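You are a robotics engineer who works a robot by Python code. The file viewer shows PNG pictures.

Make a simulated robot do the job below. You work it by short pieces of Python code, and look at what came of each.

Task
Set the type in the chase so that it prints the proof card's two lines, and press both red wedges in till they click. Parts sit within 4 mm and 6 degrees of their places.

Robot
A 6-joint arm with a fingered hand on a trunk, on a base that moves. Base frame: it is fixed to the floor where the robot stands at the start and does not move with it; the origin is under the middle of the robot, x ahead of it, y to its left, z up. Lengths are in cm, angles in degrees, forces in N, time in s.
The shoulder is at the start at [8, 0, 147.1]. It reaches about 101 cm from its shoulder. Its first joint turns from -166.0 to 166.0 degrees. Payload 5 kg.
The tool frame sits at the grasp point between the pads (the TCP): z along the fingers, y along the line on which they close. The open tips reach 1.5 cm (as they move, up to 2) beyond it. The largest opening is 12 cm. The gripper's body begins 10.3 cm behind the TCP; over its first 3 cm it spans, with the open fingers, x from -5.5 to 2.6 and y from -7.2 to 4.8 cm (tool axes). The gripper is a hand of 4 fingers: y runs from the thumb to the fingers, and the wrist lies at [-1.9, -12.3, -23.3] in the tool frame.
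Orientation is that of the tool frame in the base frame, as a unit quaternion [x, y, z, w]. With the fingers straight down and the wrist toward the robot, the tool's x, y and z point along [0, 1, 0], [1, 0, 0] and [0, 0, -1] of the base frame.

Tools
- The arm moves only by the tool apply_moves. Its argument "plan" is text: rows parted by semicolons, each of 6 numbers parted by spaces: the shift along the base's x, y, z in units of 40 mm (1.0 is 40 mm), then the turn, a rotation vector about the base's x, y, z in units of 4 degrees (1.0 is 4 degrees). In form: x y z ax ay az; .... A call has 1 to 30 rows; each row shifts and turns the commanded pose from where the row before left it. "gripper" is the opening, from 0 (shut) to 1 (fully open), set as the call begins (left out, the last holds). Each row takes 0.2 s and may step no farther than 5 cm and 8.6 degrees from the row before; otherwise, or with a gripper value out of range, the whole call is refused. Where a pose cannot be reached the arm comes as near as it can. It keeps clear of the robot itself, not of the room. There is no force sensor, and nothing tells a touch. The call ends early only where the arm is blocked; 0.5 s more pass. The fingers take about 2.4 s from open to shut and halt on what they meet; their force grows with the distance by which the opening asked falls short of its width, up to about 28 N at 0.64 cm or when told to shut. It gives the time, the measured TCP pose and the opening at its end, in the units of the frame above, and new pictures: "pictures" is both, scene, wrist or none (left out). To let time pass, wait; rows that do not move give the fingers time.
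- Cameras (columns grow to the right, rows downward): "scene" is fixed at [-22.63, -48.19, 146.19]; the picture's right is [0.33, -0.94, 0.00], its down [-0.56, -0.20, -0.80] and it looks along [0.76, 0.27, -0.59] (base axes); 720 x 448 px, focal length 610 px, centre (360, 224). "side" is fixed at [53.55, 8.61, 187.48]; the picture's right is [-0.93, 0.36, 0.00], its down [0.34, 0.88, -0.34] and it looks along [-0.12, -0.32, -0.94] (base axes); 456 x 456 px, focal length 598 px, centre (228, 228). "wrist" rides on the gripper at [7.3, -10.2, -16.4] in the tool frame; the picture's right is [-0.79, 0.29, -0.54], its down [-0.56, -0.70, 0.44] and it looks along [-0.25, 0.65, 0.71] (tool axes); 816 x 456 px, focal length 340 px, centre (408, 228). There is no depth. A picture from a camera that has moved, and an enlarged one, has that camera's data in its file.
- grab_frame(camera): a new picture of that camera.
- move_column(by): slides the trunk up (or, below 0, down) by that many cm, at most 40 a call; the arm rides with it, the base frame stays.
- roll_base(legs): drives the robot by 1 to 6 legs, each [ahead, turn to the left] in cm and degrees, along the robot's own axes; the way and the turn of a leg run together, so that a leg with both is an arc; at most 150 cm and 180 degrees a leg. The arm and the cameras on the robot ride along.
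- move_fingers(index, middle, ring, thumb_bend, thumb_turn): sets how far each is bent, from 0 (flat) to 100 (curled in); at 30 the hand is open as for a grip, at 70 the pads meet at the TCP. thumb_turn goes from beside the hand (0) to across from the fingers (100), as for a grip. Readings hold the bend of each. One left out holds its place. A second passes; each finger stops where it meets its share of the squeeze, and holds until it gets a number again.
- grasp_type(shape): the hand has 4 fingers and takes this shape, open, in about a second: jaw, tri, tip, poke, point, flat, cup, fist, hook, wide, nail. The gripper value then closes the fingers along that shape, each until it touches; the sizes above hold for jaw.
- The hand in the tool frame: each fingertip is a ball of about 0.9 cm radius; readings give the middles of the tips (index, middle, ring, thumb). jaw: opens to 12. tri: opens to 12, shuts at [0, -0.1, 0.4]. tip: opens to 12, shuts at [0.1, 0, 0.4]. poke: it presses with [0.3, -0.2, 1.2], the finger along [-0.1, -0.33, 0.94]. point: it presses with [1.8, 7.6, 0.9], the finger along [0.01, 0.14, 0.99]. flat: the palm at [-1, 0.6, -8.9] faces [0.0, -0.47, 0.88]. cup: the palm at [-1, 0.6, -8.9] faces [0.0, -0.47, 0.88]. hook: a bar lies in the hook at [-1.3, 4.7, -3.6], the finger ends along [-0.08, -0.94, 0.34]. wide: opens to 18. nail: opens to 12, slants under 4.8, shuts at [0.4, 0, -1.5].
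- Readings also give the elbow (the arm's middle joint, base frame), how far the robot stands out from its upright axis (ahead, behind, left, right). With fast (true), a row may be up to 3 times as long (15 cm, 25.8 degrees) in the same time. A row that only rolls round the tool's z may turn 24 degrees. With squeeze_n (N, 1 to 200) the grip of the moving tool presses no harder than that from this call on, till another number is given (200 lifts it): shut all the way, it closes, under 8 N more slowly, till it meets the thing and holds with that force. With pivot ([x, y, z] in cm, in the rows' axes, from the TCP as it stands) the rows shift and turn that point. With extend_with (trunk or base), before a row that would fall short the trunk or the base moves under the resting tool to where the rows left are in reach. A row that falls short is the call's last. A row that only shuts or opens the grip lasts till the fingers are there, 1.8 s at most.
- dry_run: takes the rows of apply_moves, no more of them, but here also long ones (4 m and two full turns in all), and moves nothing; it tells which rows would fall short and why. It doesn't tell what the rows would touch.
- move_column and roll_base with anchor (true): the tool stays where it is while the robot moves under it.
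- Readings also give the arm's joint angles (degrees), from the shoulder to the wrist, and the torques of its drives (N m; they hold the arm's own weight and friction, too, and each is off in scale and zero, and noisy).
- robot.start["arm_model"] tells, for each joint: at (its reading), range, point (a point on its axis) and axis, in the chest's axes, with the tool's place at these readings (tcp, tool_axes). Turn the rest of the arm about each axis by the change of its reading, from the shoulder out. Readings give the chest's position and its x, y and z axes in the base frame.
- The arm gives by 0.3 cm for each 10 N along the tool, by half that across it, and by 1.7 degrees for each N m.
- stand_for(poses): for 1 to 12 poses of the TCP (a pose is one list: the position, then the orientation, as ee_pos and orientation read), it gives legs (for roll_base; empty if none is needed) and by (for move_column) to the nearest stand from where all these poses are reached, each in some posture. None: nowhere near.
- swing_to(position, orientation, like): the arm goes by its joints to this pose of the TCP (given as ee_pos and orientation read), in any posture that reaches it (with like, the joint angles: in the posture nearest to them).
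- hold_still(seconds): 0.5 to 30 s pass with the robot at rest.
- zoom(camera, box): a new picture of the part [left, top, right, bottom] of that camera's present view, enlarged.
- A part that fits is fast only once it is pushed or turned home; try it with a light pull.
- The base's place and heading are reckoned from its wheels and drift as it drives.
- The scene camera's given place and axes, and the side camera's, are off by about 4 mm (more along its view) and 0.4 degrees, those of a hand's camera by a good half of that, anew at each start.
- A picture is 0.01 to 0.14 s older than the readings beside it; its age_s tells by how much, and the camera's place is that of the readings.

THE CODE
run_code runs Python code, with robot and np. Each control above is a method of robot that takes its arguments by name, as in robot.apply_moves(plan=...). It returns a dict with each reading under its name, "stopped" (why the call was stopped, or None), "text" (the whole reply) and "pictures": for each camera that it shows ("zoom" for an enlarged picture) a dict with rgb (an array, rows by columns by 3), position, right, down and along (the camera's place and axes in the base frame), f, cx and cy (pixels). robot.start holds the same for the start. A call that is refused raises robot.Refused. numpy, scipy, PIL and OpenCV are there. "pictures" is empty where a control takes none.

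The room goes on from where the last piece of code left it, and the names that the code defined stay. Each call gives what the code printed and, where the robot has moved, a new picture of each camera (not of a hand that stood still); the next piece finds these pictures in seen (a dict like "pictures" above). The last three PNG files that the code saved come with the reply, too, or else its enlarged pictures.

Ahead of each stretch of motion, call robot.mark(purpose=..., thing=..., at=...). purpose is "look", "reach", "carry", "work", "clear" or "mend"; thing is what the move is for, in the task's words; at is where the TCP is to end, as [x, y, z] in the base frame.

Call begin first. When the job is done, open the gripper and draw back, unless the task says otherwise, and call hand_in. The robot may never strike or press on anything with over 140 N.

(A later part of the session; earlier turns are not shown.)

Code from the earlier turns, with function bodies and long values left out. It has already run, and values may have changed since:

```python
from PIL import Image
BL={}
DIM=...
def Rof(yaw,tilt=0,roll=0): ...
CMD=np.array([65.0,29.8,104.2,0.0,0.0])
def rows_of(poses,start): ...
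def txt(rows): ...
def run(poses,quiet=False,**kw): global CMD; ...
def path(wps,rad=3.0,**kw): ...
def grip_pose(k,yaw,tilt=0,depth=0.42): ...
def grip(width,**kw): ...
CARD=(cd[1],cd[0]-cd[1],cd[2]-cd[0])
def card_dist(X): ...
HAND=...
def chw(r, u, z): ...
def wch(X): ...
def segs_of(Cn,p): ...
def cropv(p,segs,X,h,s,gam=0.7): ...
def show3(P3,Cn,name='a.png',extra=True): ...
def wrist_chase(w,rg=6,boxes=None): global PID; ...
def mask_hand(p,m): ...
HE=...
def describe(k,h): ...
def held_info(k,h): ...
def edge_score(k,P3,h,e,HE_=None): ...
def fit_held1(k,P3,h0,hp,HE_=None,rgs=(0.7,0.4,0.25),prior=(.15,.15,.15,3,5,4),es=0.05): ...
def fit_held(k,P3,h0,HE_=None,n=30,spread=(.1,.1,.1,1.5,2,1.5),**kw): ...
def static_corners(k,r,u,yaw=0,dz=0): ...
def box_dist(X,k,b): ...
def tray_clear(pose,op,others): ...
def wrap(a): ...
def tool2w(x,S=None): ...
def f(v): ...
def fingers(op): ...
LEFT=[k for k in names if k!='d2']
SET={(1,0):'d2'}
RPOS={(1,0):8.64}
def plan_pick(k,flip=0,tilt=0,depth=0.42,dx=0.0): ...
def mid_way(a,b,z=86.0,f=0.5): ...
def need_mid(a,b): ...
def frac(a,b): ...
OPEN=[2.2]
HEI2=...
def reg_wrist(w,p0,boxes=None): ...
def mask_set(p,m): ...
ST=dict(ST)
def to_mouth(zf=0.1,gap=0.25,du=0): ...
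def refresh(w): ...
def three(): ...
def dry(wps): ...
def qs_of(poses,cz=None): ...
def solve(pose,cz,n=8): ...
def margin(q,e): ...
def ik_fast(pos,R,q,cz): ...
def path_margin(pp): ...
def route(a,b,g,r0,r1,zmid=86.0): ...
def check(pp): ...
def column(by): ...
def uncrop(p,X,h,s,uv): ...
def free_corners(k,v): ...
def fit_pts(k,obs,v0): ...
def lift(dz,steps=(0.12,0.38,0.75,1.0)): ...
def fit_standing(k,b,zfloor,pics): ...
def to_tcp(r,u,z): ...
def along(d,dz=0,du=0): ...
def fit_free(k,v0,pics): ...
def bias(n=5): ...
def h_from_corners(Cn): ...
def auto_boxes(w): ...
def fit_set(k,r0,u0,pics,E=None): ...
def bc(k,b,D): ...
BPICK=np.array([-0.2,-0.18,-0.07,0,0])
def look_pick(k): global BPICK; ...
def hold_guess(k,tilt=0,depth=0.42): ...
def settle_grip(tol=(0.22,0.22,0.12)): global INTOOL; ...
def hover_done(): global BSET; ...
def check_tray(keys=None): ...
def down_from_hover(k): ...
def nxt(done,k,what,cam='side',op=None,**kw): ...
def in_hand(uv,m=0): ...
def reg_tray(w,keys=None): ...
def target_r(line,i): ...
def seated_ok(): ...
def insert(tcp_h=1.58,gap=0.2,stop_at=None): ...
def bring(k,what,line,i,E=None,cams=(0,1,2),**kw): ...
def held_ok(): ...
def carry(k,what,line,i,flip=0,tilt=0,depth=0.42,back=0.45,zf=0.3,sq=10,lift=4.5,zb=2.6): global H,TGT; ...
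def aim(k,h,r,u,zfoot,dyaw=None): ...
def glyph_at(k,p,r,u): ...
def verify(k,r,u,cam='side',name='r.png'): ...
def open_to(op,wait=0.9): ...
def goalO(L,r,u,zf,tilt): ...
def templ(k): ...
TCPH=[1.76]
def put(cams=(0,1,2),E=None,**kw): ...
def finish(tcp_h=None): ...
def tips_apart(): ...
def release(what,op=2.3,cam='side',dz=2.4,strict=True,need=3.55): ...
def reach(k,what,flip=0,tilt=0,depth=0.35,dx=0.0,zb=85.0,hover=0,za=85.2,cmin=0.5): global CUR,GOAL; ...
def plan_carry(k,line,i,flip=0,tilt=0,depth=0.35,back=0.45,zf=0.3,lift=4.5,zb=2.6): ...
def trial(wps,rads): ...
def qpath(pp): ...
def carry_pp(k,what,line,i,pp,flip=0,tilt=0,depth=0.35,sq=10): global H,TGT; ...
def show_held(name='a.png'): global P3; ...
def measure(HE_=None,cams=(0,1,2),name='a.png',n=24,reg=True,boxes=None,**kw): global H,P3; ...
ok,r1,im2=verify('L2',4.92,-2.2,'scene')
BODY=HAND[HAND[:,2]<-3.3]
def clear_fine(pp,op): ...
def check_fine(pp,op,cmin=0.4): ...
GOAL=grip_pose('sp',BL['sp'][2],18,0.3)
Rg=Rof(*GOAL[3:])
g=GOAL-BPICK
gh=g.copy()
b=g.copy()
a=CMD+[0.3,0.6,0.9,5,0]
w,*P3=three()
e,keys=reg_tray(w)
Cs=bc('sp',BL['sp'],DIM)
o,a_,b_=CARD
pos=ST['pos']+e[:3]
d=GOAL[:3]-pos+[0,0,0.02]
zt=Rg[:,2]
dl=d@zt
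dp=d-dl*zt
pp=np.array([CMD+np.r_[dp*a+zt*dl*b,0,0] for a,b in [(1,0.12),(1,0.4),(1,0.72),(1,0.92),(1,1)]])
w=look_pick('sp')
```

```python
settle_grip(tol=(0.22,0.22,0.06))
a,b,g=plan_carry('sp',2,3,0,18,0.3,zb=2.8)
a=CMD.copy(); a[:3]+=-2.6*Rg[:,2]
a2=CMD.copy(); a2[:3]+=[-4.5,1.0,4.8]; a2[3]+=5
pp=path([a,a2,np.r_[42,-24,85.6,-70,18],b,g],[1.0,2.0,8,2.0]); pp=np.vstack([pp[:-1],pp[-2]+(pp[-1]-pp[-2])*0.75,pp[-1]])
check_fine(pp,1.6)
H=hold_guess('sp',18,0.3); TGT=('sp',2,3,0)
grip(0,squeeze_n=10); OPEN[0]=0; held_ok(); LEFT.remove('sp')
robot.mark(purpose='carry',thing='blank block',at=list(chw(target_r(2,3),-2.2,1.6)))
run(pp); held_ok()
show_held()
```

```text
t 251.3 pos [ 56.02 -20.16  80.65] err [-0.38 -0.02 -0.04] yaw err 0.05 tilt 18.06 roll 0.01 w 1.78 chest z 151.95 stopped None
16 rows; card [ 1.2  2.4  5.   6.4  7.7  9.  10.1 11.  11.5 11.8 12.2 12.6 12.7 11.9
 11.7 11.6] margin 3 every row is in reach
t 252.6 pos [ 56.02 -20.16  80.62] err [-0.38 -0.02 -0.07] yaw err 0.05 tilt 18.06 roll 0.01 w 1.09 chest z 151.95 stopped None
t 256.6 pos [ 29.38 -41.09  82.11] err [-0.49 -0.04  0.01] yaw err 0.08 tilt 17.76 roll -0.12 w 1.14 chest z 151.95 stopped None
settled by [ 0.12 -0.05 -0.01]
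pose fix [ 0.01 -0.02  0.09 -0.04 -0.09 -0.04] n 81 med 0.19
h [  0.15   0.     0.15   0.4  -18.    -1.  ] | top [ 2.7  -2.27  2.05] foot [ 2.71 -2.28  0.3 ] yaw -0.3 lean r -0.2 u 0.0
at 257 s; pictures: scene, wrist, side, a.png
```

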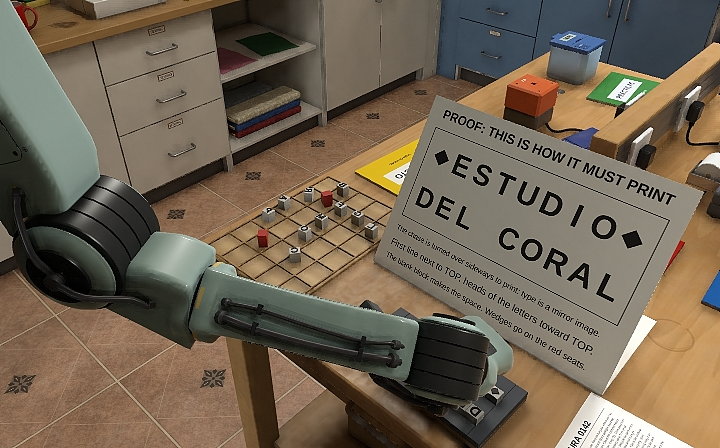

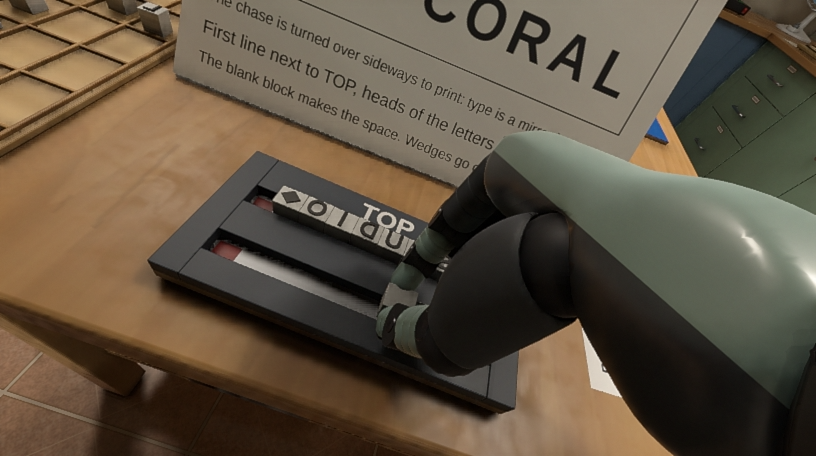

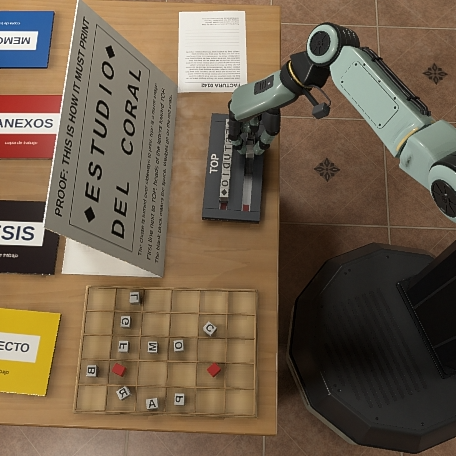

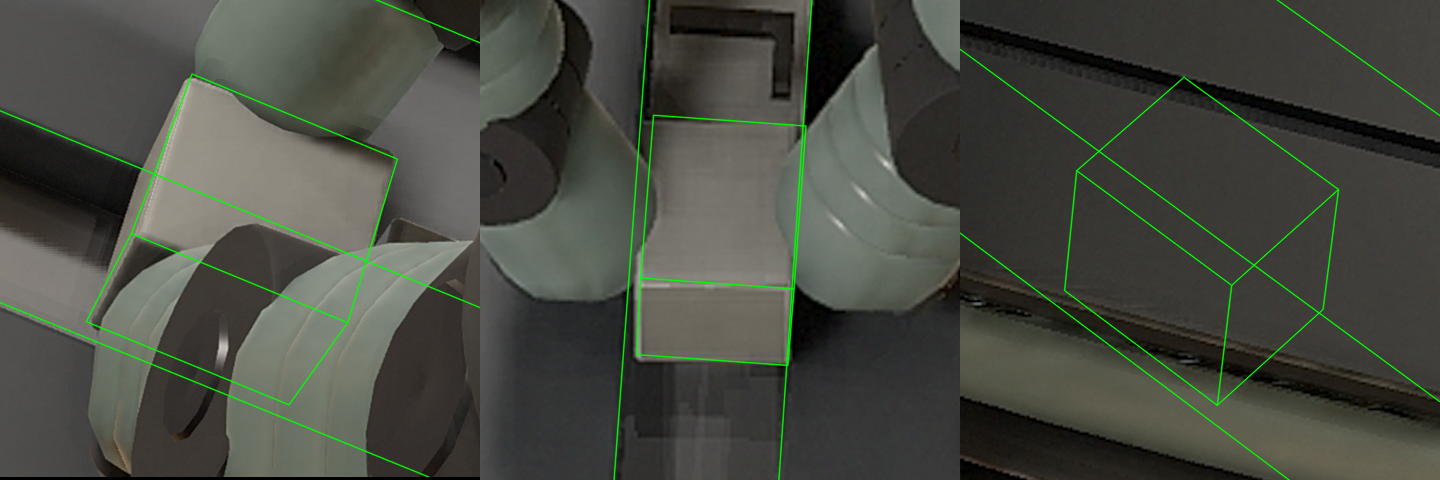

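```python
HEB={'wrist':[(1,2,0.1,0.9,2),(1,5,0.15,0.9,2),(5,6,0.1,0.7,2),(2,6,0.15,0.9,2),(0,3,0.05,0.5,2),(0,1,0.03,0.15,1),(0,1,0.85,0.95,1),(2,3,0.03,0.2,1)],'side':HE['side']}
measure(HEB,(0,1))
```

```text
settled by [-0.01  0.02 -0.09]
pose fix [ 0.01 -0.03  0.09 -0.04 -0.09 -0.04] n 81 med 0.19
score 0.85, agree 9/24, med res 0.29 n 26, wrist offset [-0.   -0.01  0.01]
h [  0.16   0.02   0.2    0.49 -18.44  -3.11] | top [ 2.68 -2.25  2.01] foot [ 2.7  -2.24  0.26] yaw 1.8 lean r -0.7 u -0.2
target r 3.05 u -2.20 TCP above chase 2.15
at 257 s; pictures: a.png
```

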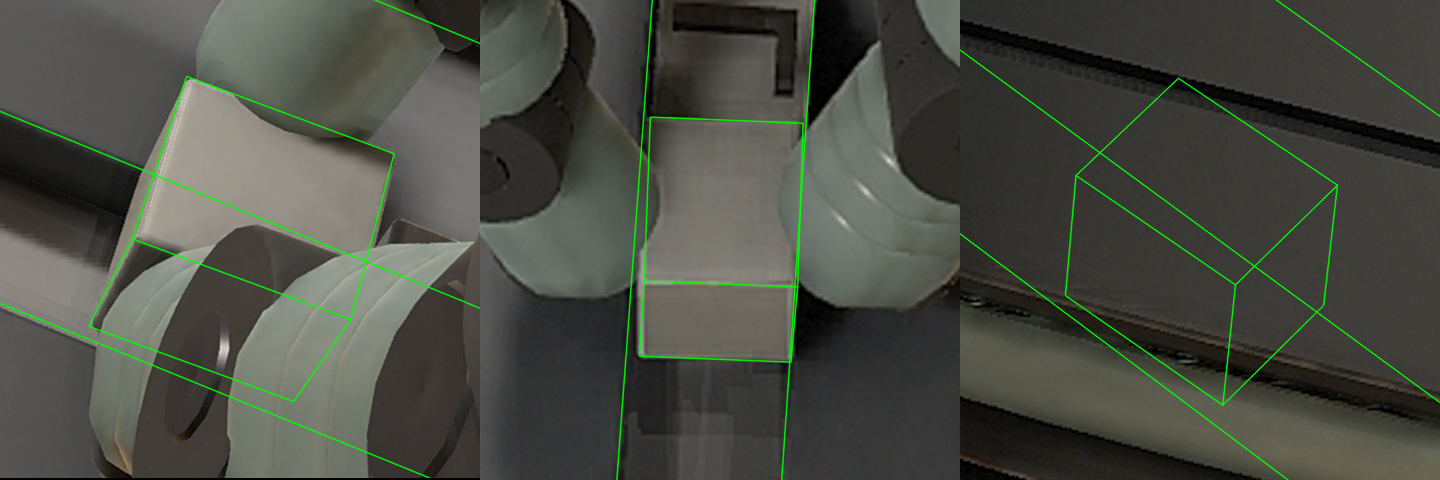

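```python
HEB2={'wrist':[(1,2,0.1,0.9,2),(1,5,0.15,0.7,2),(2,6,0.15,0.6,2),(0,3,0.05,0.5,2),(0,1,0.03,0.15,1),(0,1,0.85,0.95,1),(2,3,0.03,0.2,1)],'side':HEI2['side']}
TCPH[0]=1.62
put((0,1),HEB2); TCPH[0]=1.72
```

```text
t 257.9 pos [ 29.26 -41.45  81.58] err [-0.48 -0.03  0.02] yaw err 0.41 tilt 17.71 roll -0.12 w 1.04 chest z 151.95 stopped None
settled by [ 0.16 -0.14  0.09]
pose fix [-0.02  0.11  0.05  0.01  0.    0.04] n 80 med 0.21
score 0.90, agree 8/15, med res 0.28 n 22, wrist offset [-0.   -0.01  0.01]
h [  0.18   0.07   0.27   1.1  -18.23  -1.96] | top [ 2.97 -2.17  1.48] foot [ 2.98 -2.19 -0.27] yaw 0.0 lean r -0.4 u 0.6
target r 3.05 u -2.20 TCP above chase 1.68
at 258 s; pictures: scene, wrist, side, p.png
```

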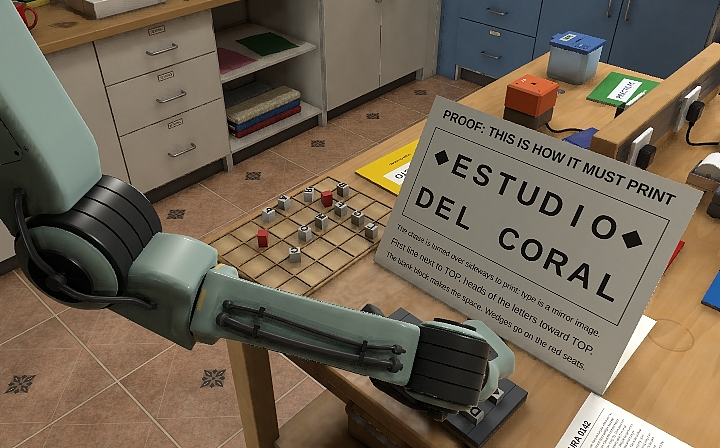

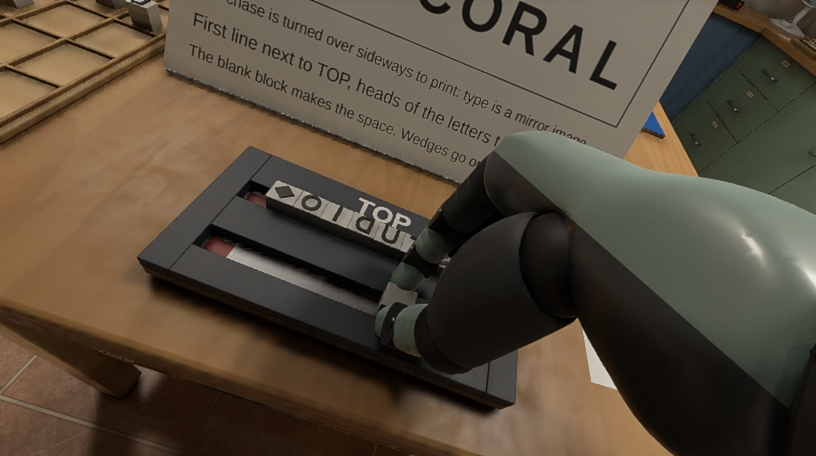

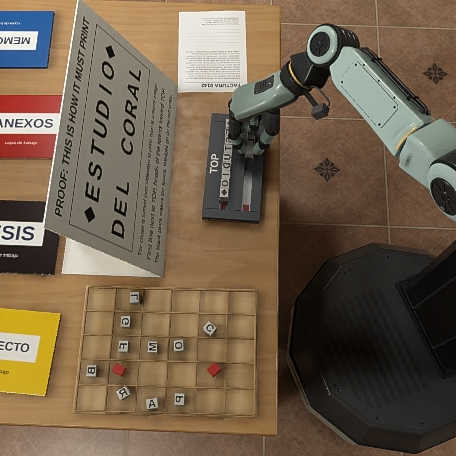

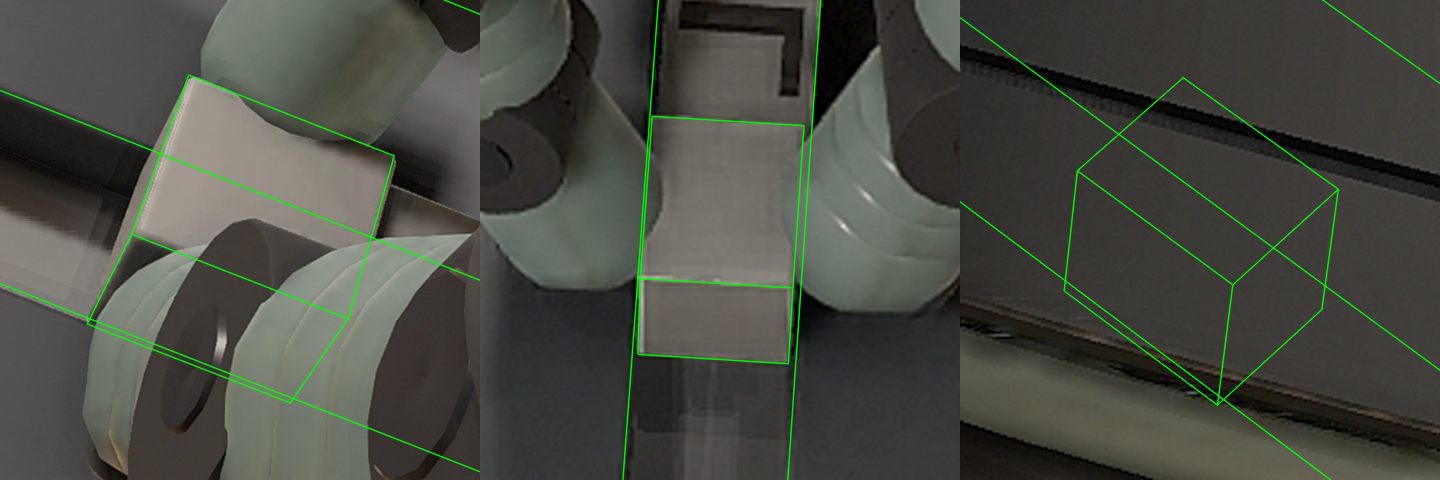

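```python
robot.mark(purpose='clear',thing='blank block',at=list(CMD[:3]+[0,0,2.4]))
open_to(2.3,0.5)
w,*P3=three(); reg_wrist(w,P3[0],auto_boxes(w))
Cs=static_corners('sp',3.0,-2.2); print(wch(Cs).round(2)[[0,4]])
Image.fromarray(np.hstack([cropv(p,segs_of(Cs,p),Cs.mean(0),hh,s) for p,hh,s in zip(P3[:2],(200,100),(1.2,2.4))])).save('r.png')
```

```text
t 259.4 pos [ 29.4  -41.52  81.51] err [-0.34 -0.1  -0.05] yaw err 0.26 tilt 17.60 roll -0.04 w 2.77 chest z 151.95 stopped None
t 260.0 pos [ 29.37 -41.44  81.7 ] err [-0.37 -0.02  0.14] yaw err 0.26 tilt 17.60 roll -0.04 w 2.45 chest z 151.95 stopped None
tips apart 4.44
settled by [-0.03 -0.05  0.08]
pose fix [-0.01 -0.04  0.02 -0.04 -0.01  0.  ] n 79 med 0.14
[[ 3.93 -1.41  0.82]
 [ 3.93 -1.41 -0.93]]
at 260 s; pictures: scene, wrist, side, r.png
```

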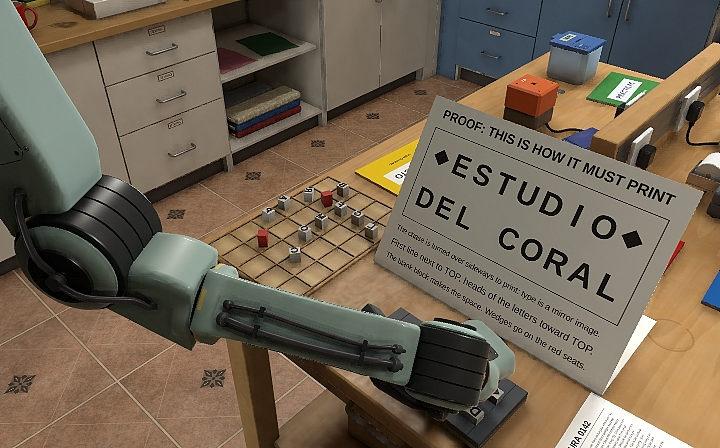

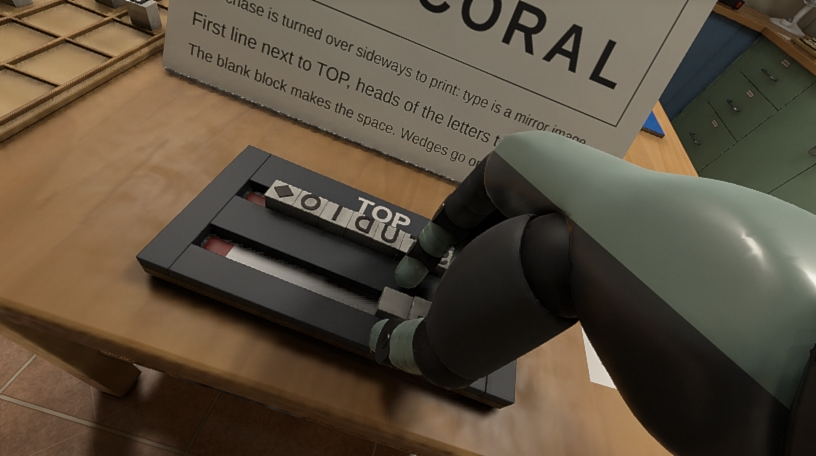

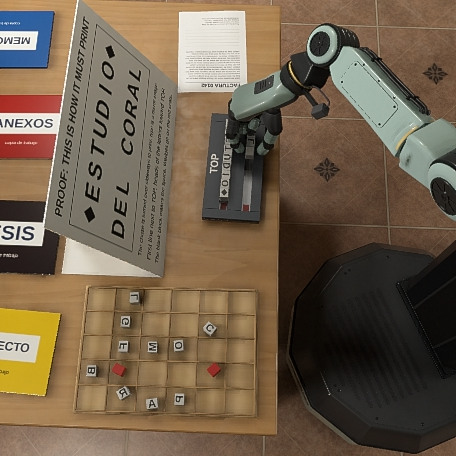

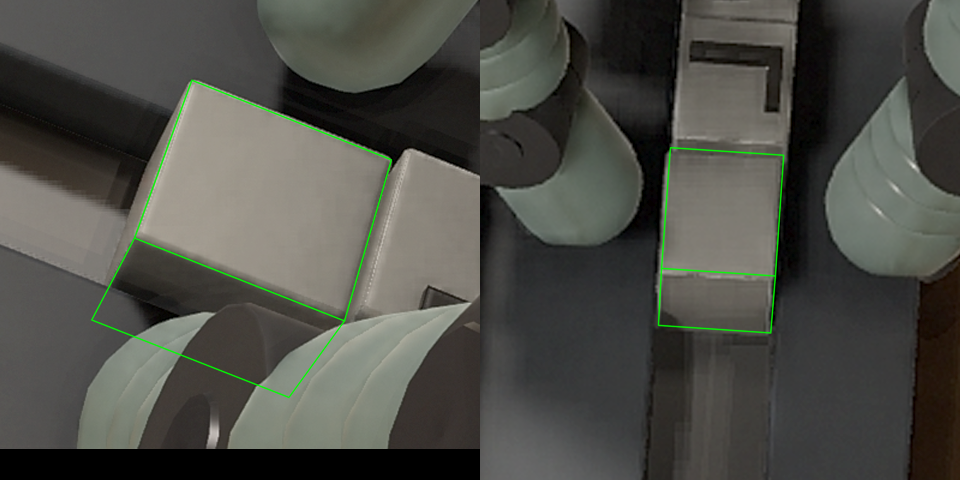

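```python
lift(2.4); SET[(2,3)]='sp'; RPOS[(2,3)]=3.03
reach('C','sort C')
w=look_pick('C')
```

```text
t 261.2 pos [ 29.25 -41.5   83.99] err [-0.49 -0.08  0.03] yaw err 0.37 tilt 17.94 roll -0.39 w 2.38 chest z 151.95 stopped None
tray differs at []
C open 2.3 dy 0.00 clear 0.36 [(2.22, 'O2'), (3.62, 'w1')]
via [] joint margin 28
14 rows; card clearance 8.2; every row is in reach
t 264.1 pos [ 49.35 -11.08  81.18] err [-0.45 -0.02  0.17] yaw err 0.14 tilt 0.06 roll -0.10 w 2.38 chest z 151.95 stopped None
pose fix [-0.12 -0.04 -0.1  -0.05  0.02  0.03] ['w1', 'P', 'A'] 
sort top in tool [0.05 0.12 0.14] wanted [0.08 0.   0.07] model shift [ 0.01 -0.01  1.24] tips [[0.14, 2.18, 0.44], [-0.01, -2.17, 0.42]]
strong edges 8
at 264 s; pictures: scene, wrist, side, a.png
```

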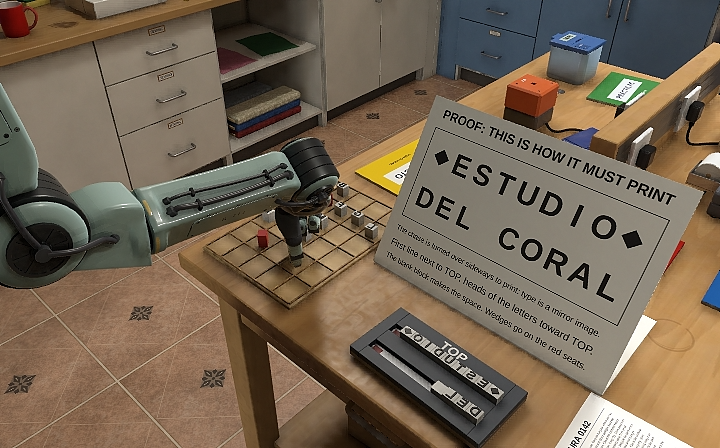

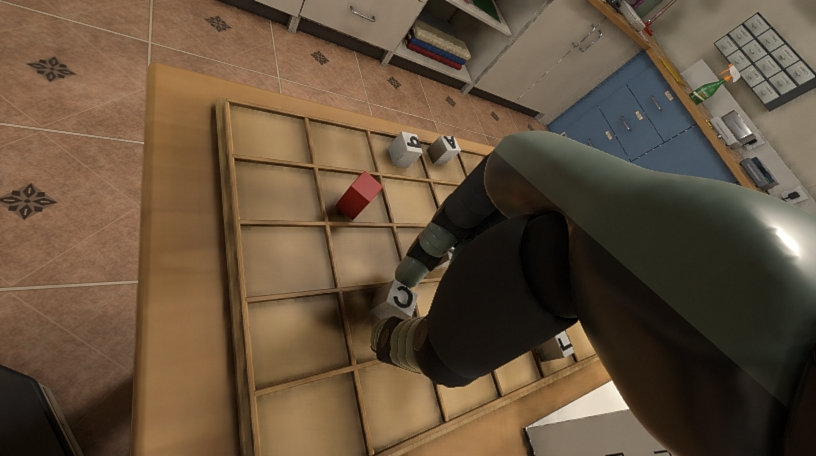

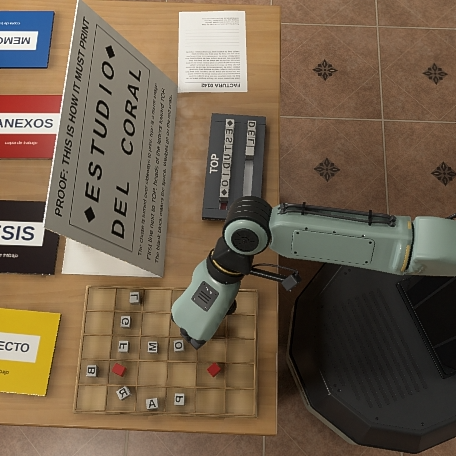

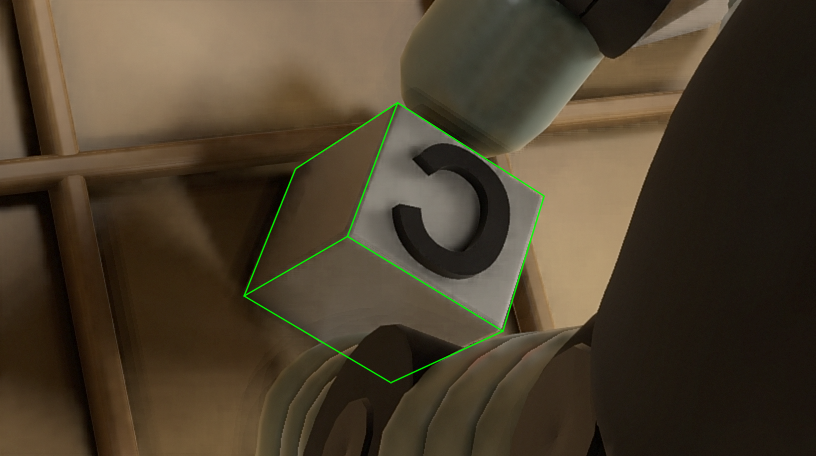

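```python
bring('C','sort C',2,4,depth=0.35)
```

```text
via [] joint margin 21
14 rows; card clearance 8.9; every row is in reach
t 265.4 pos [ 49.33 -11.08  81.15] err [-0.47 -0.02  0.14] yaw err 0.14 tilt 0.02 roll -0.26 w 1.14 chest z 151.95 stopped None
t 268.5 pos [ 30.21 -39.34  82.6 ] err [-0.5  -0.15  0.1 ] yaw err 0.34 tilt 0.02 roll 0.26 w 1.13 chest z 151.95 stopped None
settled by [0.17 0.1  0.11]
pose fix [-0.07 -0.01 -0.02 -0.01 -0.01 -0.05] n 64 med 0.17
score 0.79, agree 14/24, med res 0.19 n 38, wrist offset [-0.04 -0.03  0.01]
h [ 0.12  0.07  0.15  1.38 -0.91 -3.03] | top [ 0.69 -2.31  2.49] foot [ 0.72 -2.37  0.37] yaw 2.0 lean r -0.8 u 1.5
target r 1.17 u -2.20 TCP above chase 2.65
at 268 s; pictures: scene, wrist, side, a.png
```

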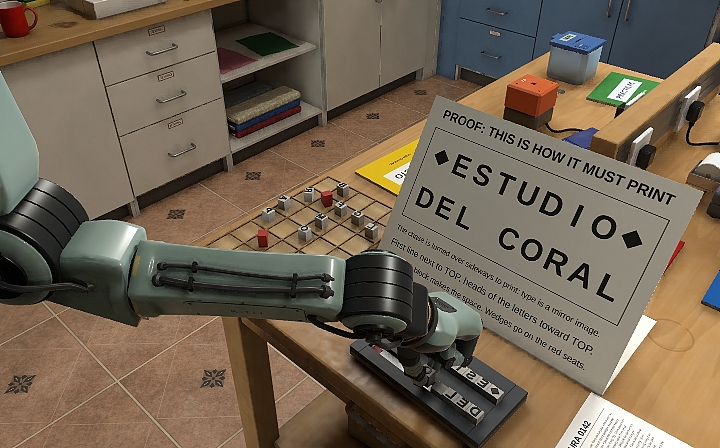

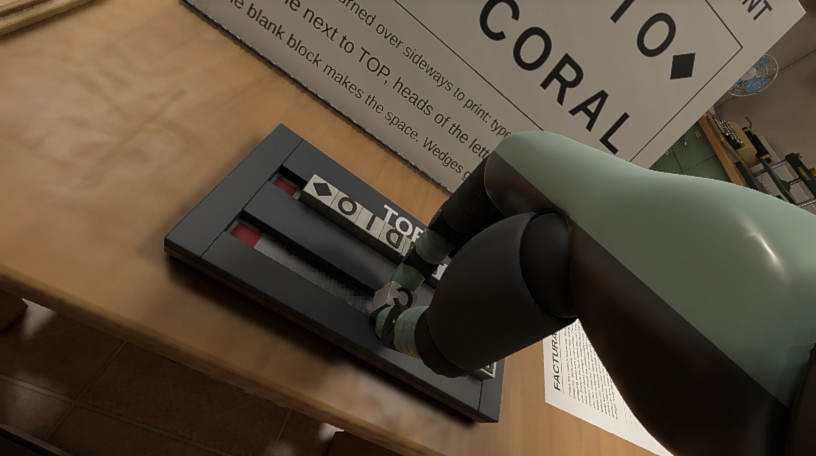

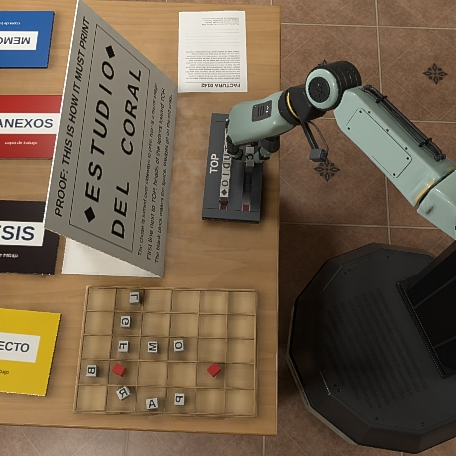

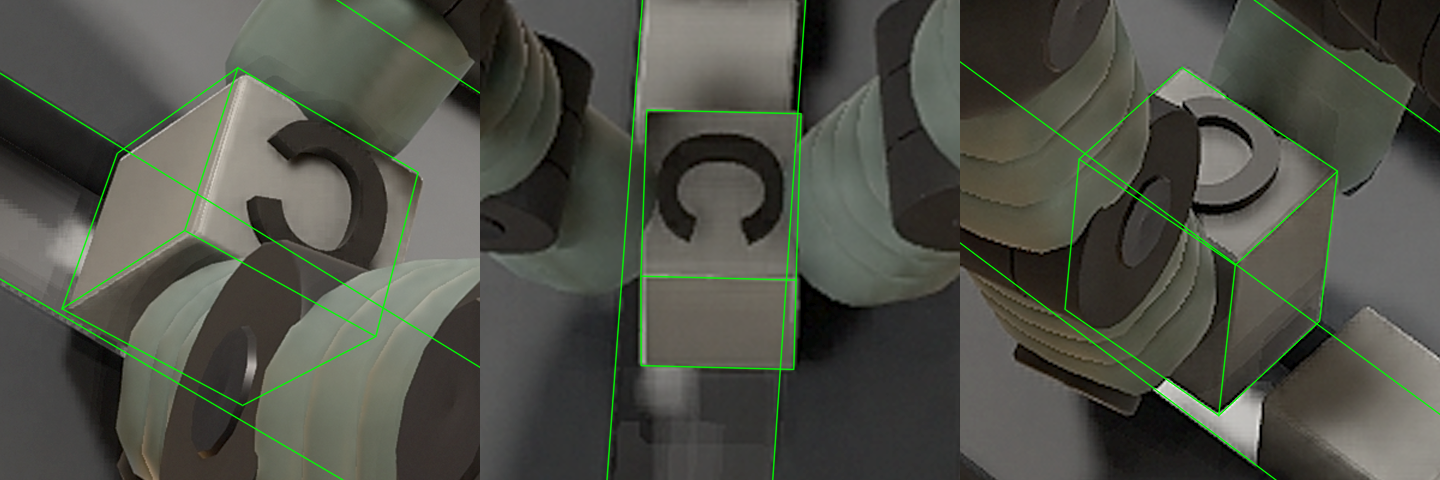

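```python
put(); seated_ok()
```

```text
t 269.9 pos [ 30.2  -39.62  81.66] err [-0.44  0.08  0.09] yaw err 0.44 tilt 0.16 roll 0.04 w 1.13 chest z 151.95 stopped None
settled by [-0.11 -0.01  0.05]
pose fix [ 0.13 -0.05  0.07  0.04 -0.05 -0.09] n 61 med 0.18
score 0.82, agree 10/15, med res 0.30 n 26, wrist offset [-0.03 -0.05  0.02]
h [ 0.16  0.09  0.17  0.81 -0.24 -2.46] | top [ 1.08 -2.19  1.57] foot [ 1.08 -2.22 -0.55] yaw 0.4 lean r -0.1 u 0.9
target r 1.17 u -2.20 TCP above chase 1.74
at 270 s; pictures: scene, wrist, side, p.png
```

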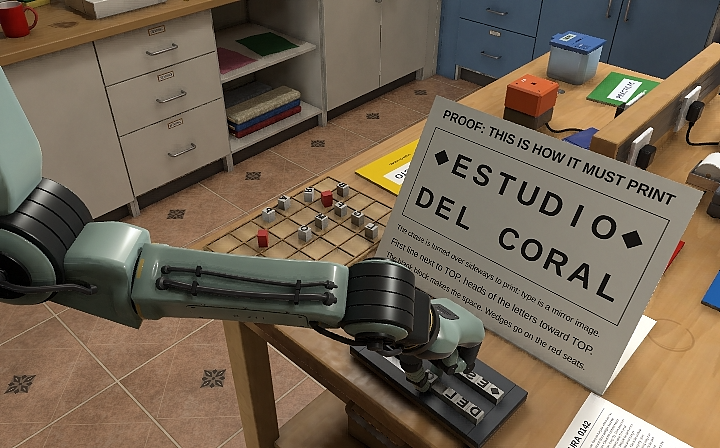

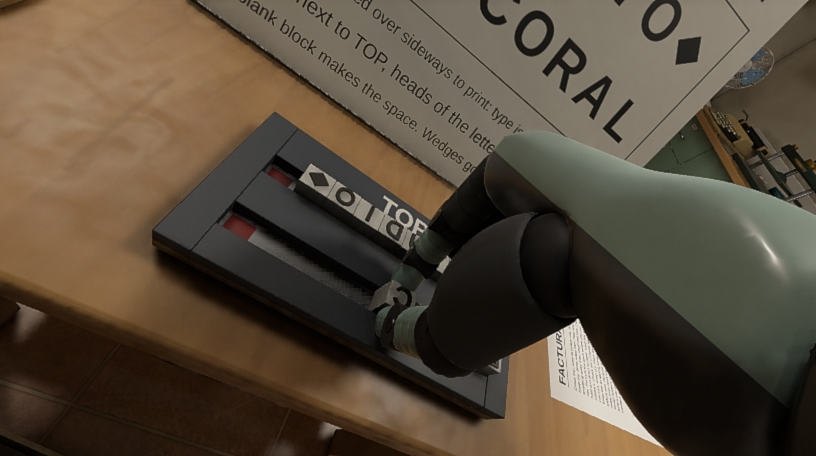

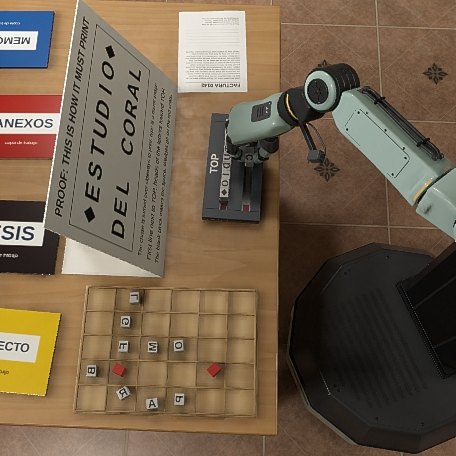

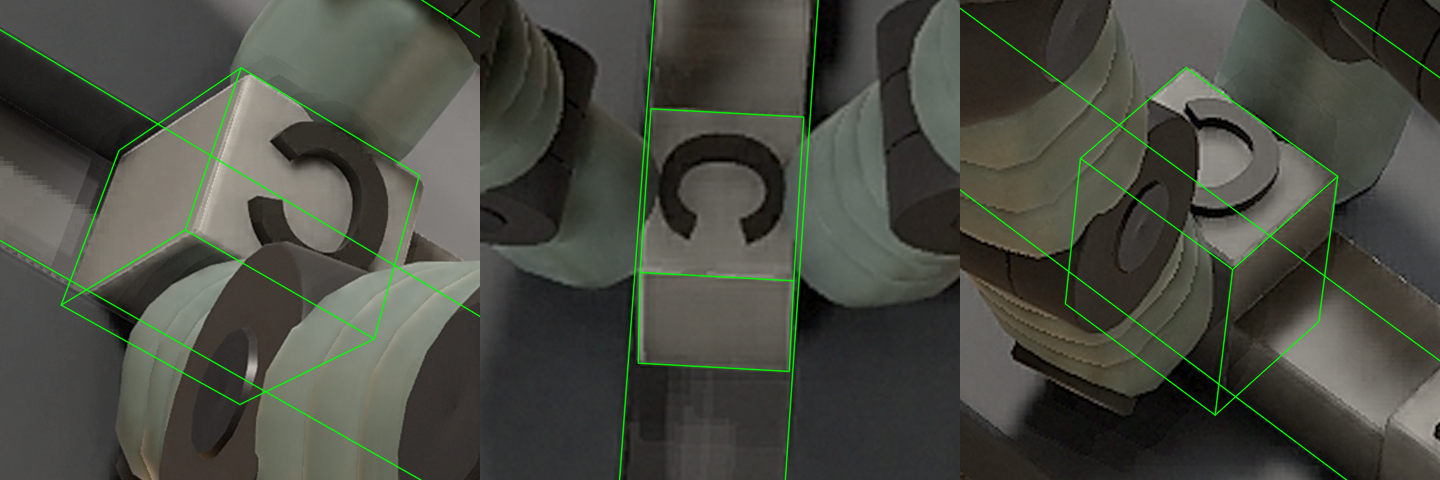

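```python
def nxt(done,k,what,cam='side',**kw):
    g,o=plan_pick(k,**{'depth':0.35,**{a:b for a,b in kw.items() if a not in('zb','hover','za')}})
    finish(); release(done,2.3,cam)
    if o<2.2 and 'hover' not in kw: kw['hover']=2.0
    reach(k,what,**kw)
    if kw.get('hover'): down_from_hover(k)
    return look_pick(k)
w=nxt('sort C','O2','sort O')
```

```text
O2 open 2.3 dy 0.00 clear 0.36 [(0.37, 'M'), (3.74, 'w1')]
t 271.1 pos [ 30.22 -39.74  81.55] err [-0.42 -0.04 -0.02] yaw err 0.44 tilt 0.06 roll 0.10 w 2.13 chest z 151.95 stopped None
t 271.6 pos [ 30.23 -39.72  81.54] err [-0.41 -0.02 -0.03] yaw err 0.44 tilt 0.06 roll 0.10 w 2.32 chest z 151.95 stopped None
tips apart 4.16
face of C match 0.93 at r 1.08 u -2.24
t 272.9 pos [ 30.09 -39.82  83.91] err [-0.55 -0.12 -0.06] yaw err 0.44 tilt 0.06 roll 0.10 w 2.26 chest z 151.95 stopped None
face of C match 0.94 at r 1.08 u -2.24
tray differs at []
O2 open 2.3 dy 0.00 clear 0.36 [(0.37, 'M'), (3.74, 'w1')]
via [] joint margin 17
14 rows; card clearance 5.9; every row is in reach
t 276.0 pos [ 55.56 -10.19  80.95] err [-0.47 -0.03 -0.03] yaw err 0.22 tilt -0.07 roll -0.09 w 2.26 chest z 151.95 stopped None
pose fix [-0.03 -0.06  0.04  0.03 -0.01 -0.05] ['w1', 'P', 'A', 'R', 'w2'] 
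sort top in tool [0.09 0.1  0.02] wanted [0.08 0.   0.07] model shift [-0.02  0.01 -0.88] tips [[0.14, 2.16, 0.49], [0.03, -2.14, 0.22]]
strong edges 12
at 276 s; pictures: scene, wrist, side, r.png, a.png
```

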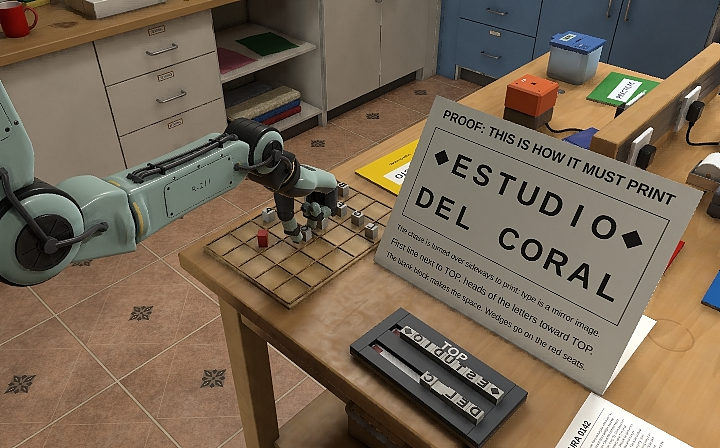

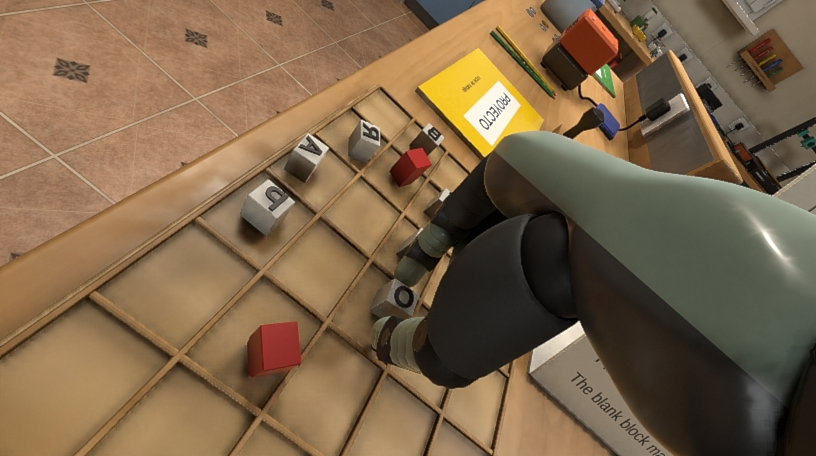

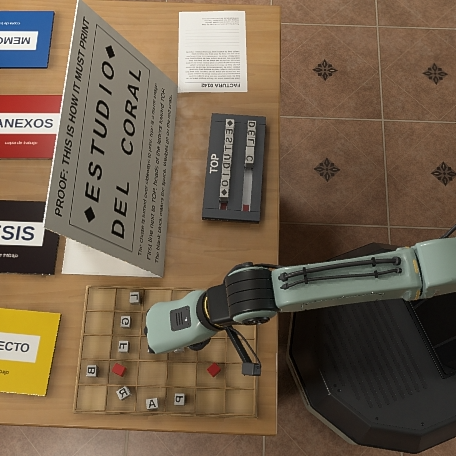

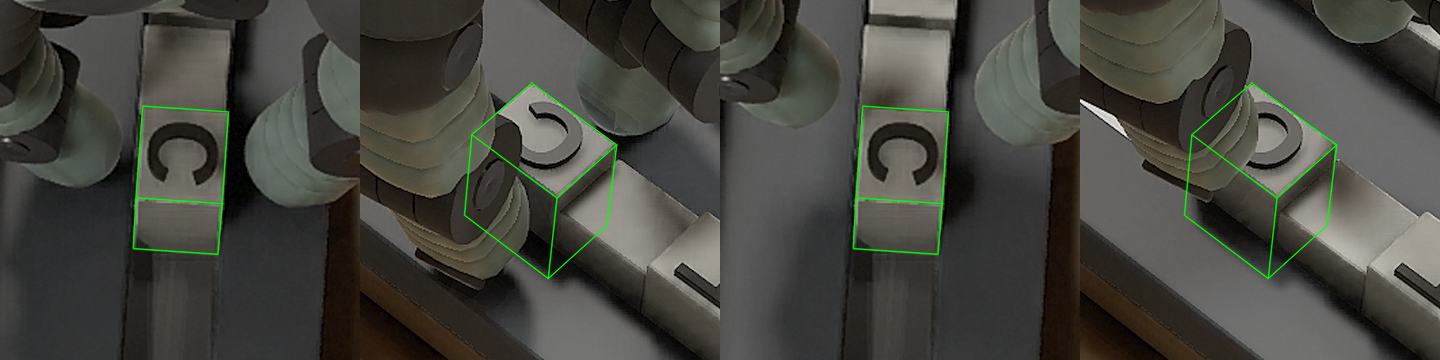

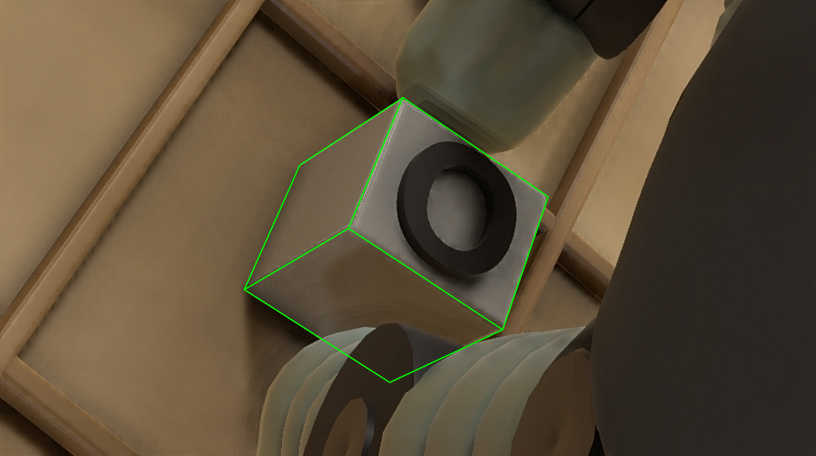

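```python
bring('O2','sort O',2,5,depth=0.35)
```

```text
via [] joint margin 15
14 rows; card clearance 6.2; every row is in reach
t 277.3 pos [ 55.53 -10.21  80.95] err [-0.5  -0.05 -0.03] yaw err 0.06 tilt -0.07 roll -0.09 w 1.22 chest z 151.95 stopped None
t 280.6 pos [ 31.06 -37.63  82.38] err [-0.55 -0.16  0.04] yaw err 0.28 tilt -0.10 roll 0.06 w 1.01 chest z 151.95 stopped None
settled by [0.18 0.03 0.13]
pose fix [-0.01  0.01  0.03 -0.    0.   -0.04] n 57 med 0.16
score 0.80, agree 9/24, med res 0.19 n 38, wrist offset [-0.   -0.02  0.01]
h [ 0.2  -0.11  0.1   3.15 -0.95 -0.37] | top [-1.28 -2.38  2.4 ] foot [-1.25 -2.5   0.28] yaw -0.6 lean r -0.8 u 3.2
target r -0.78 u -2.20 TCP above chase 2.50
at 281 s; pictures: scene, wrist, side, a.png
```

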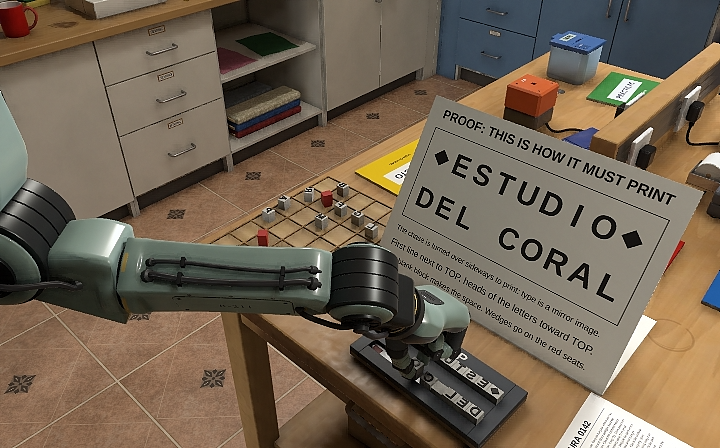

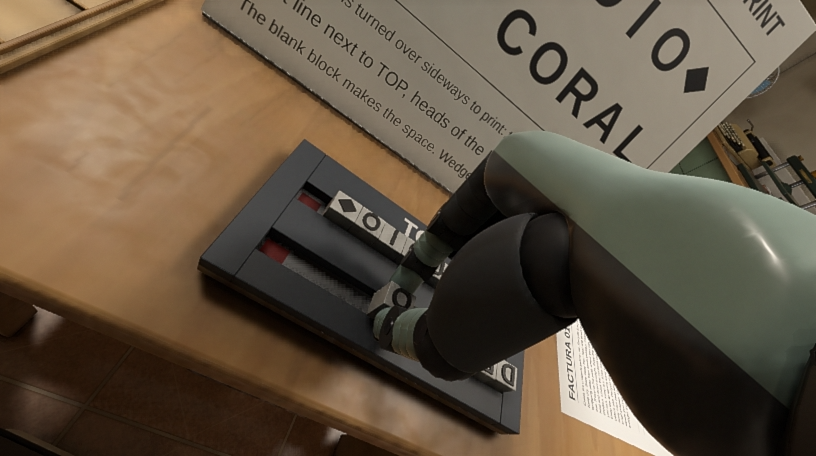

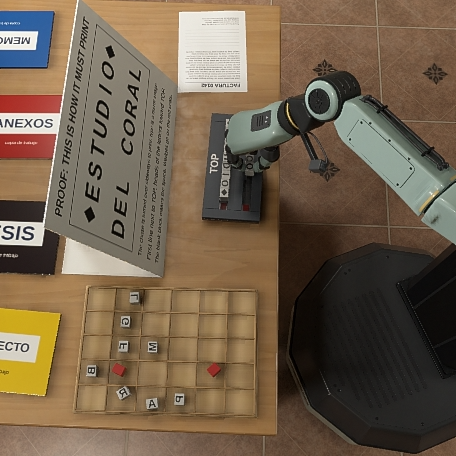

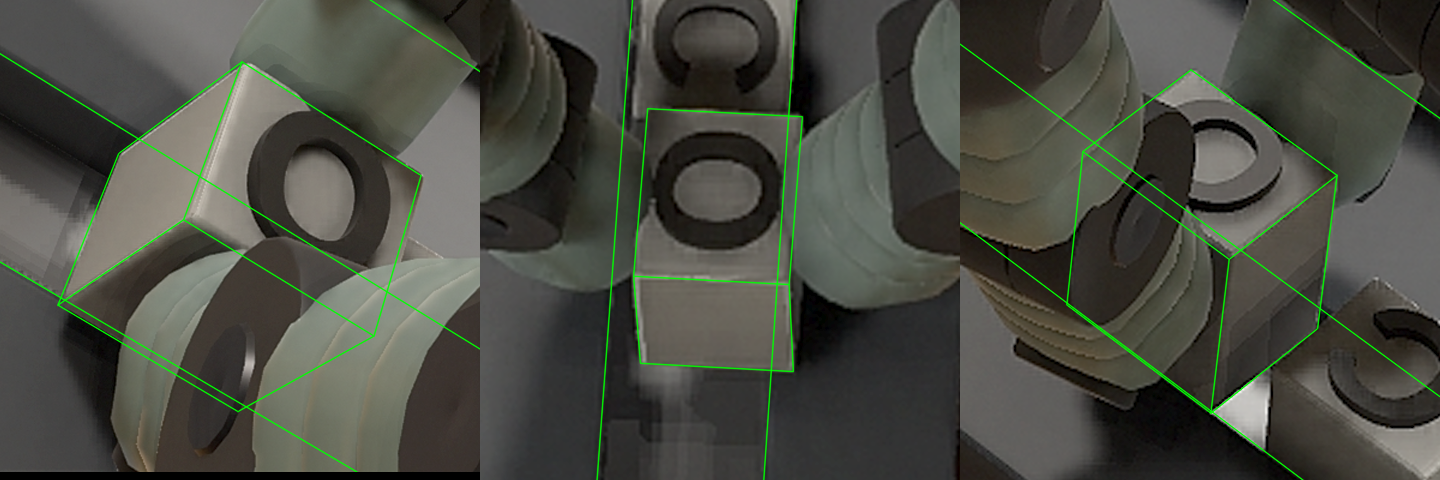

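```python
put(); seated_ok()
```

```text
t 282.0 pos [ 31.22 -38.09  81.71] err [-0.41 -0.03  0.14] yaw err 0.28 tilt -0.10 roll 0.06 w 0.95 chest z 151.96 stopped None
settled by [ 0.2  -0.11 -0.09]
pose fix [-0.1   0.1   0.02  0.03 -0.14 -0.03] n 54 med 0.20
score 0.85, agree 12/15, med res 0.15 n 26, wrist offset [-0.01  0.01 -0.01]
h [ 0.18 -0.14  0.05  4.26 -1.08 -0.58] | top [-0.84 -2.1   1.55] foot [-0.81 -2.25 -0.57] yaw -0.5 lean r -0.8 u 4.1
target r -0.78 u -2.20 TCP above chase 1.59
at 282 s; pictures: scene, wrist, side, p.png
```

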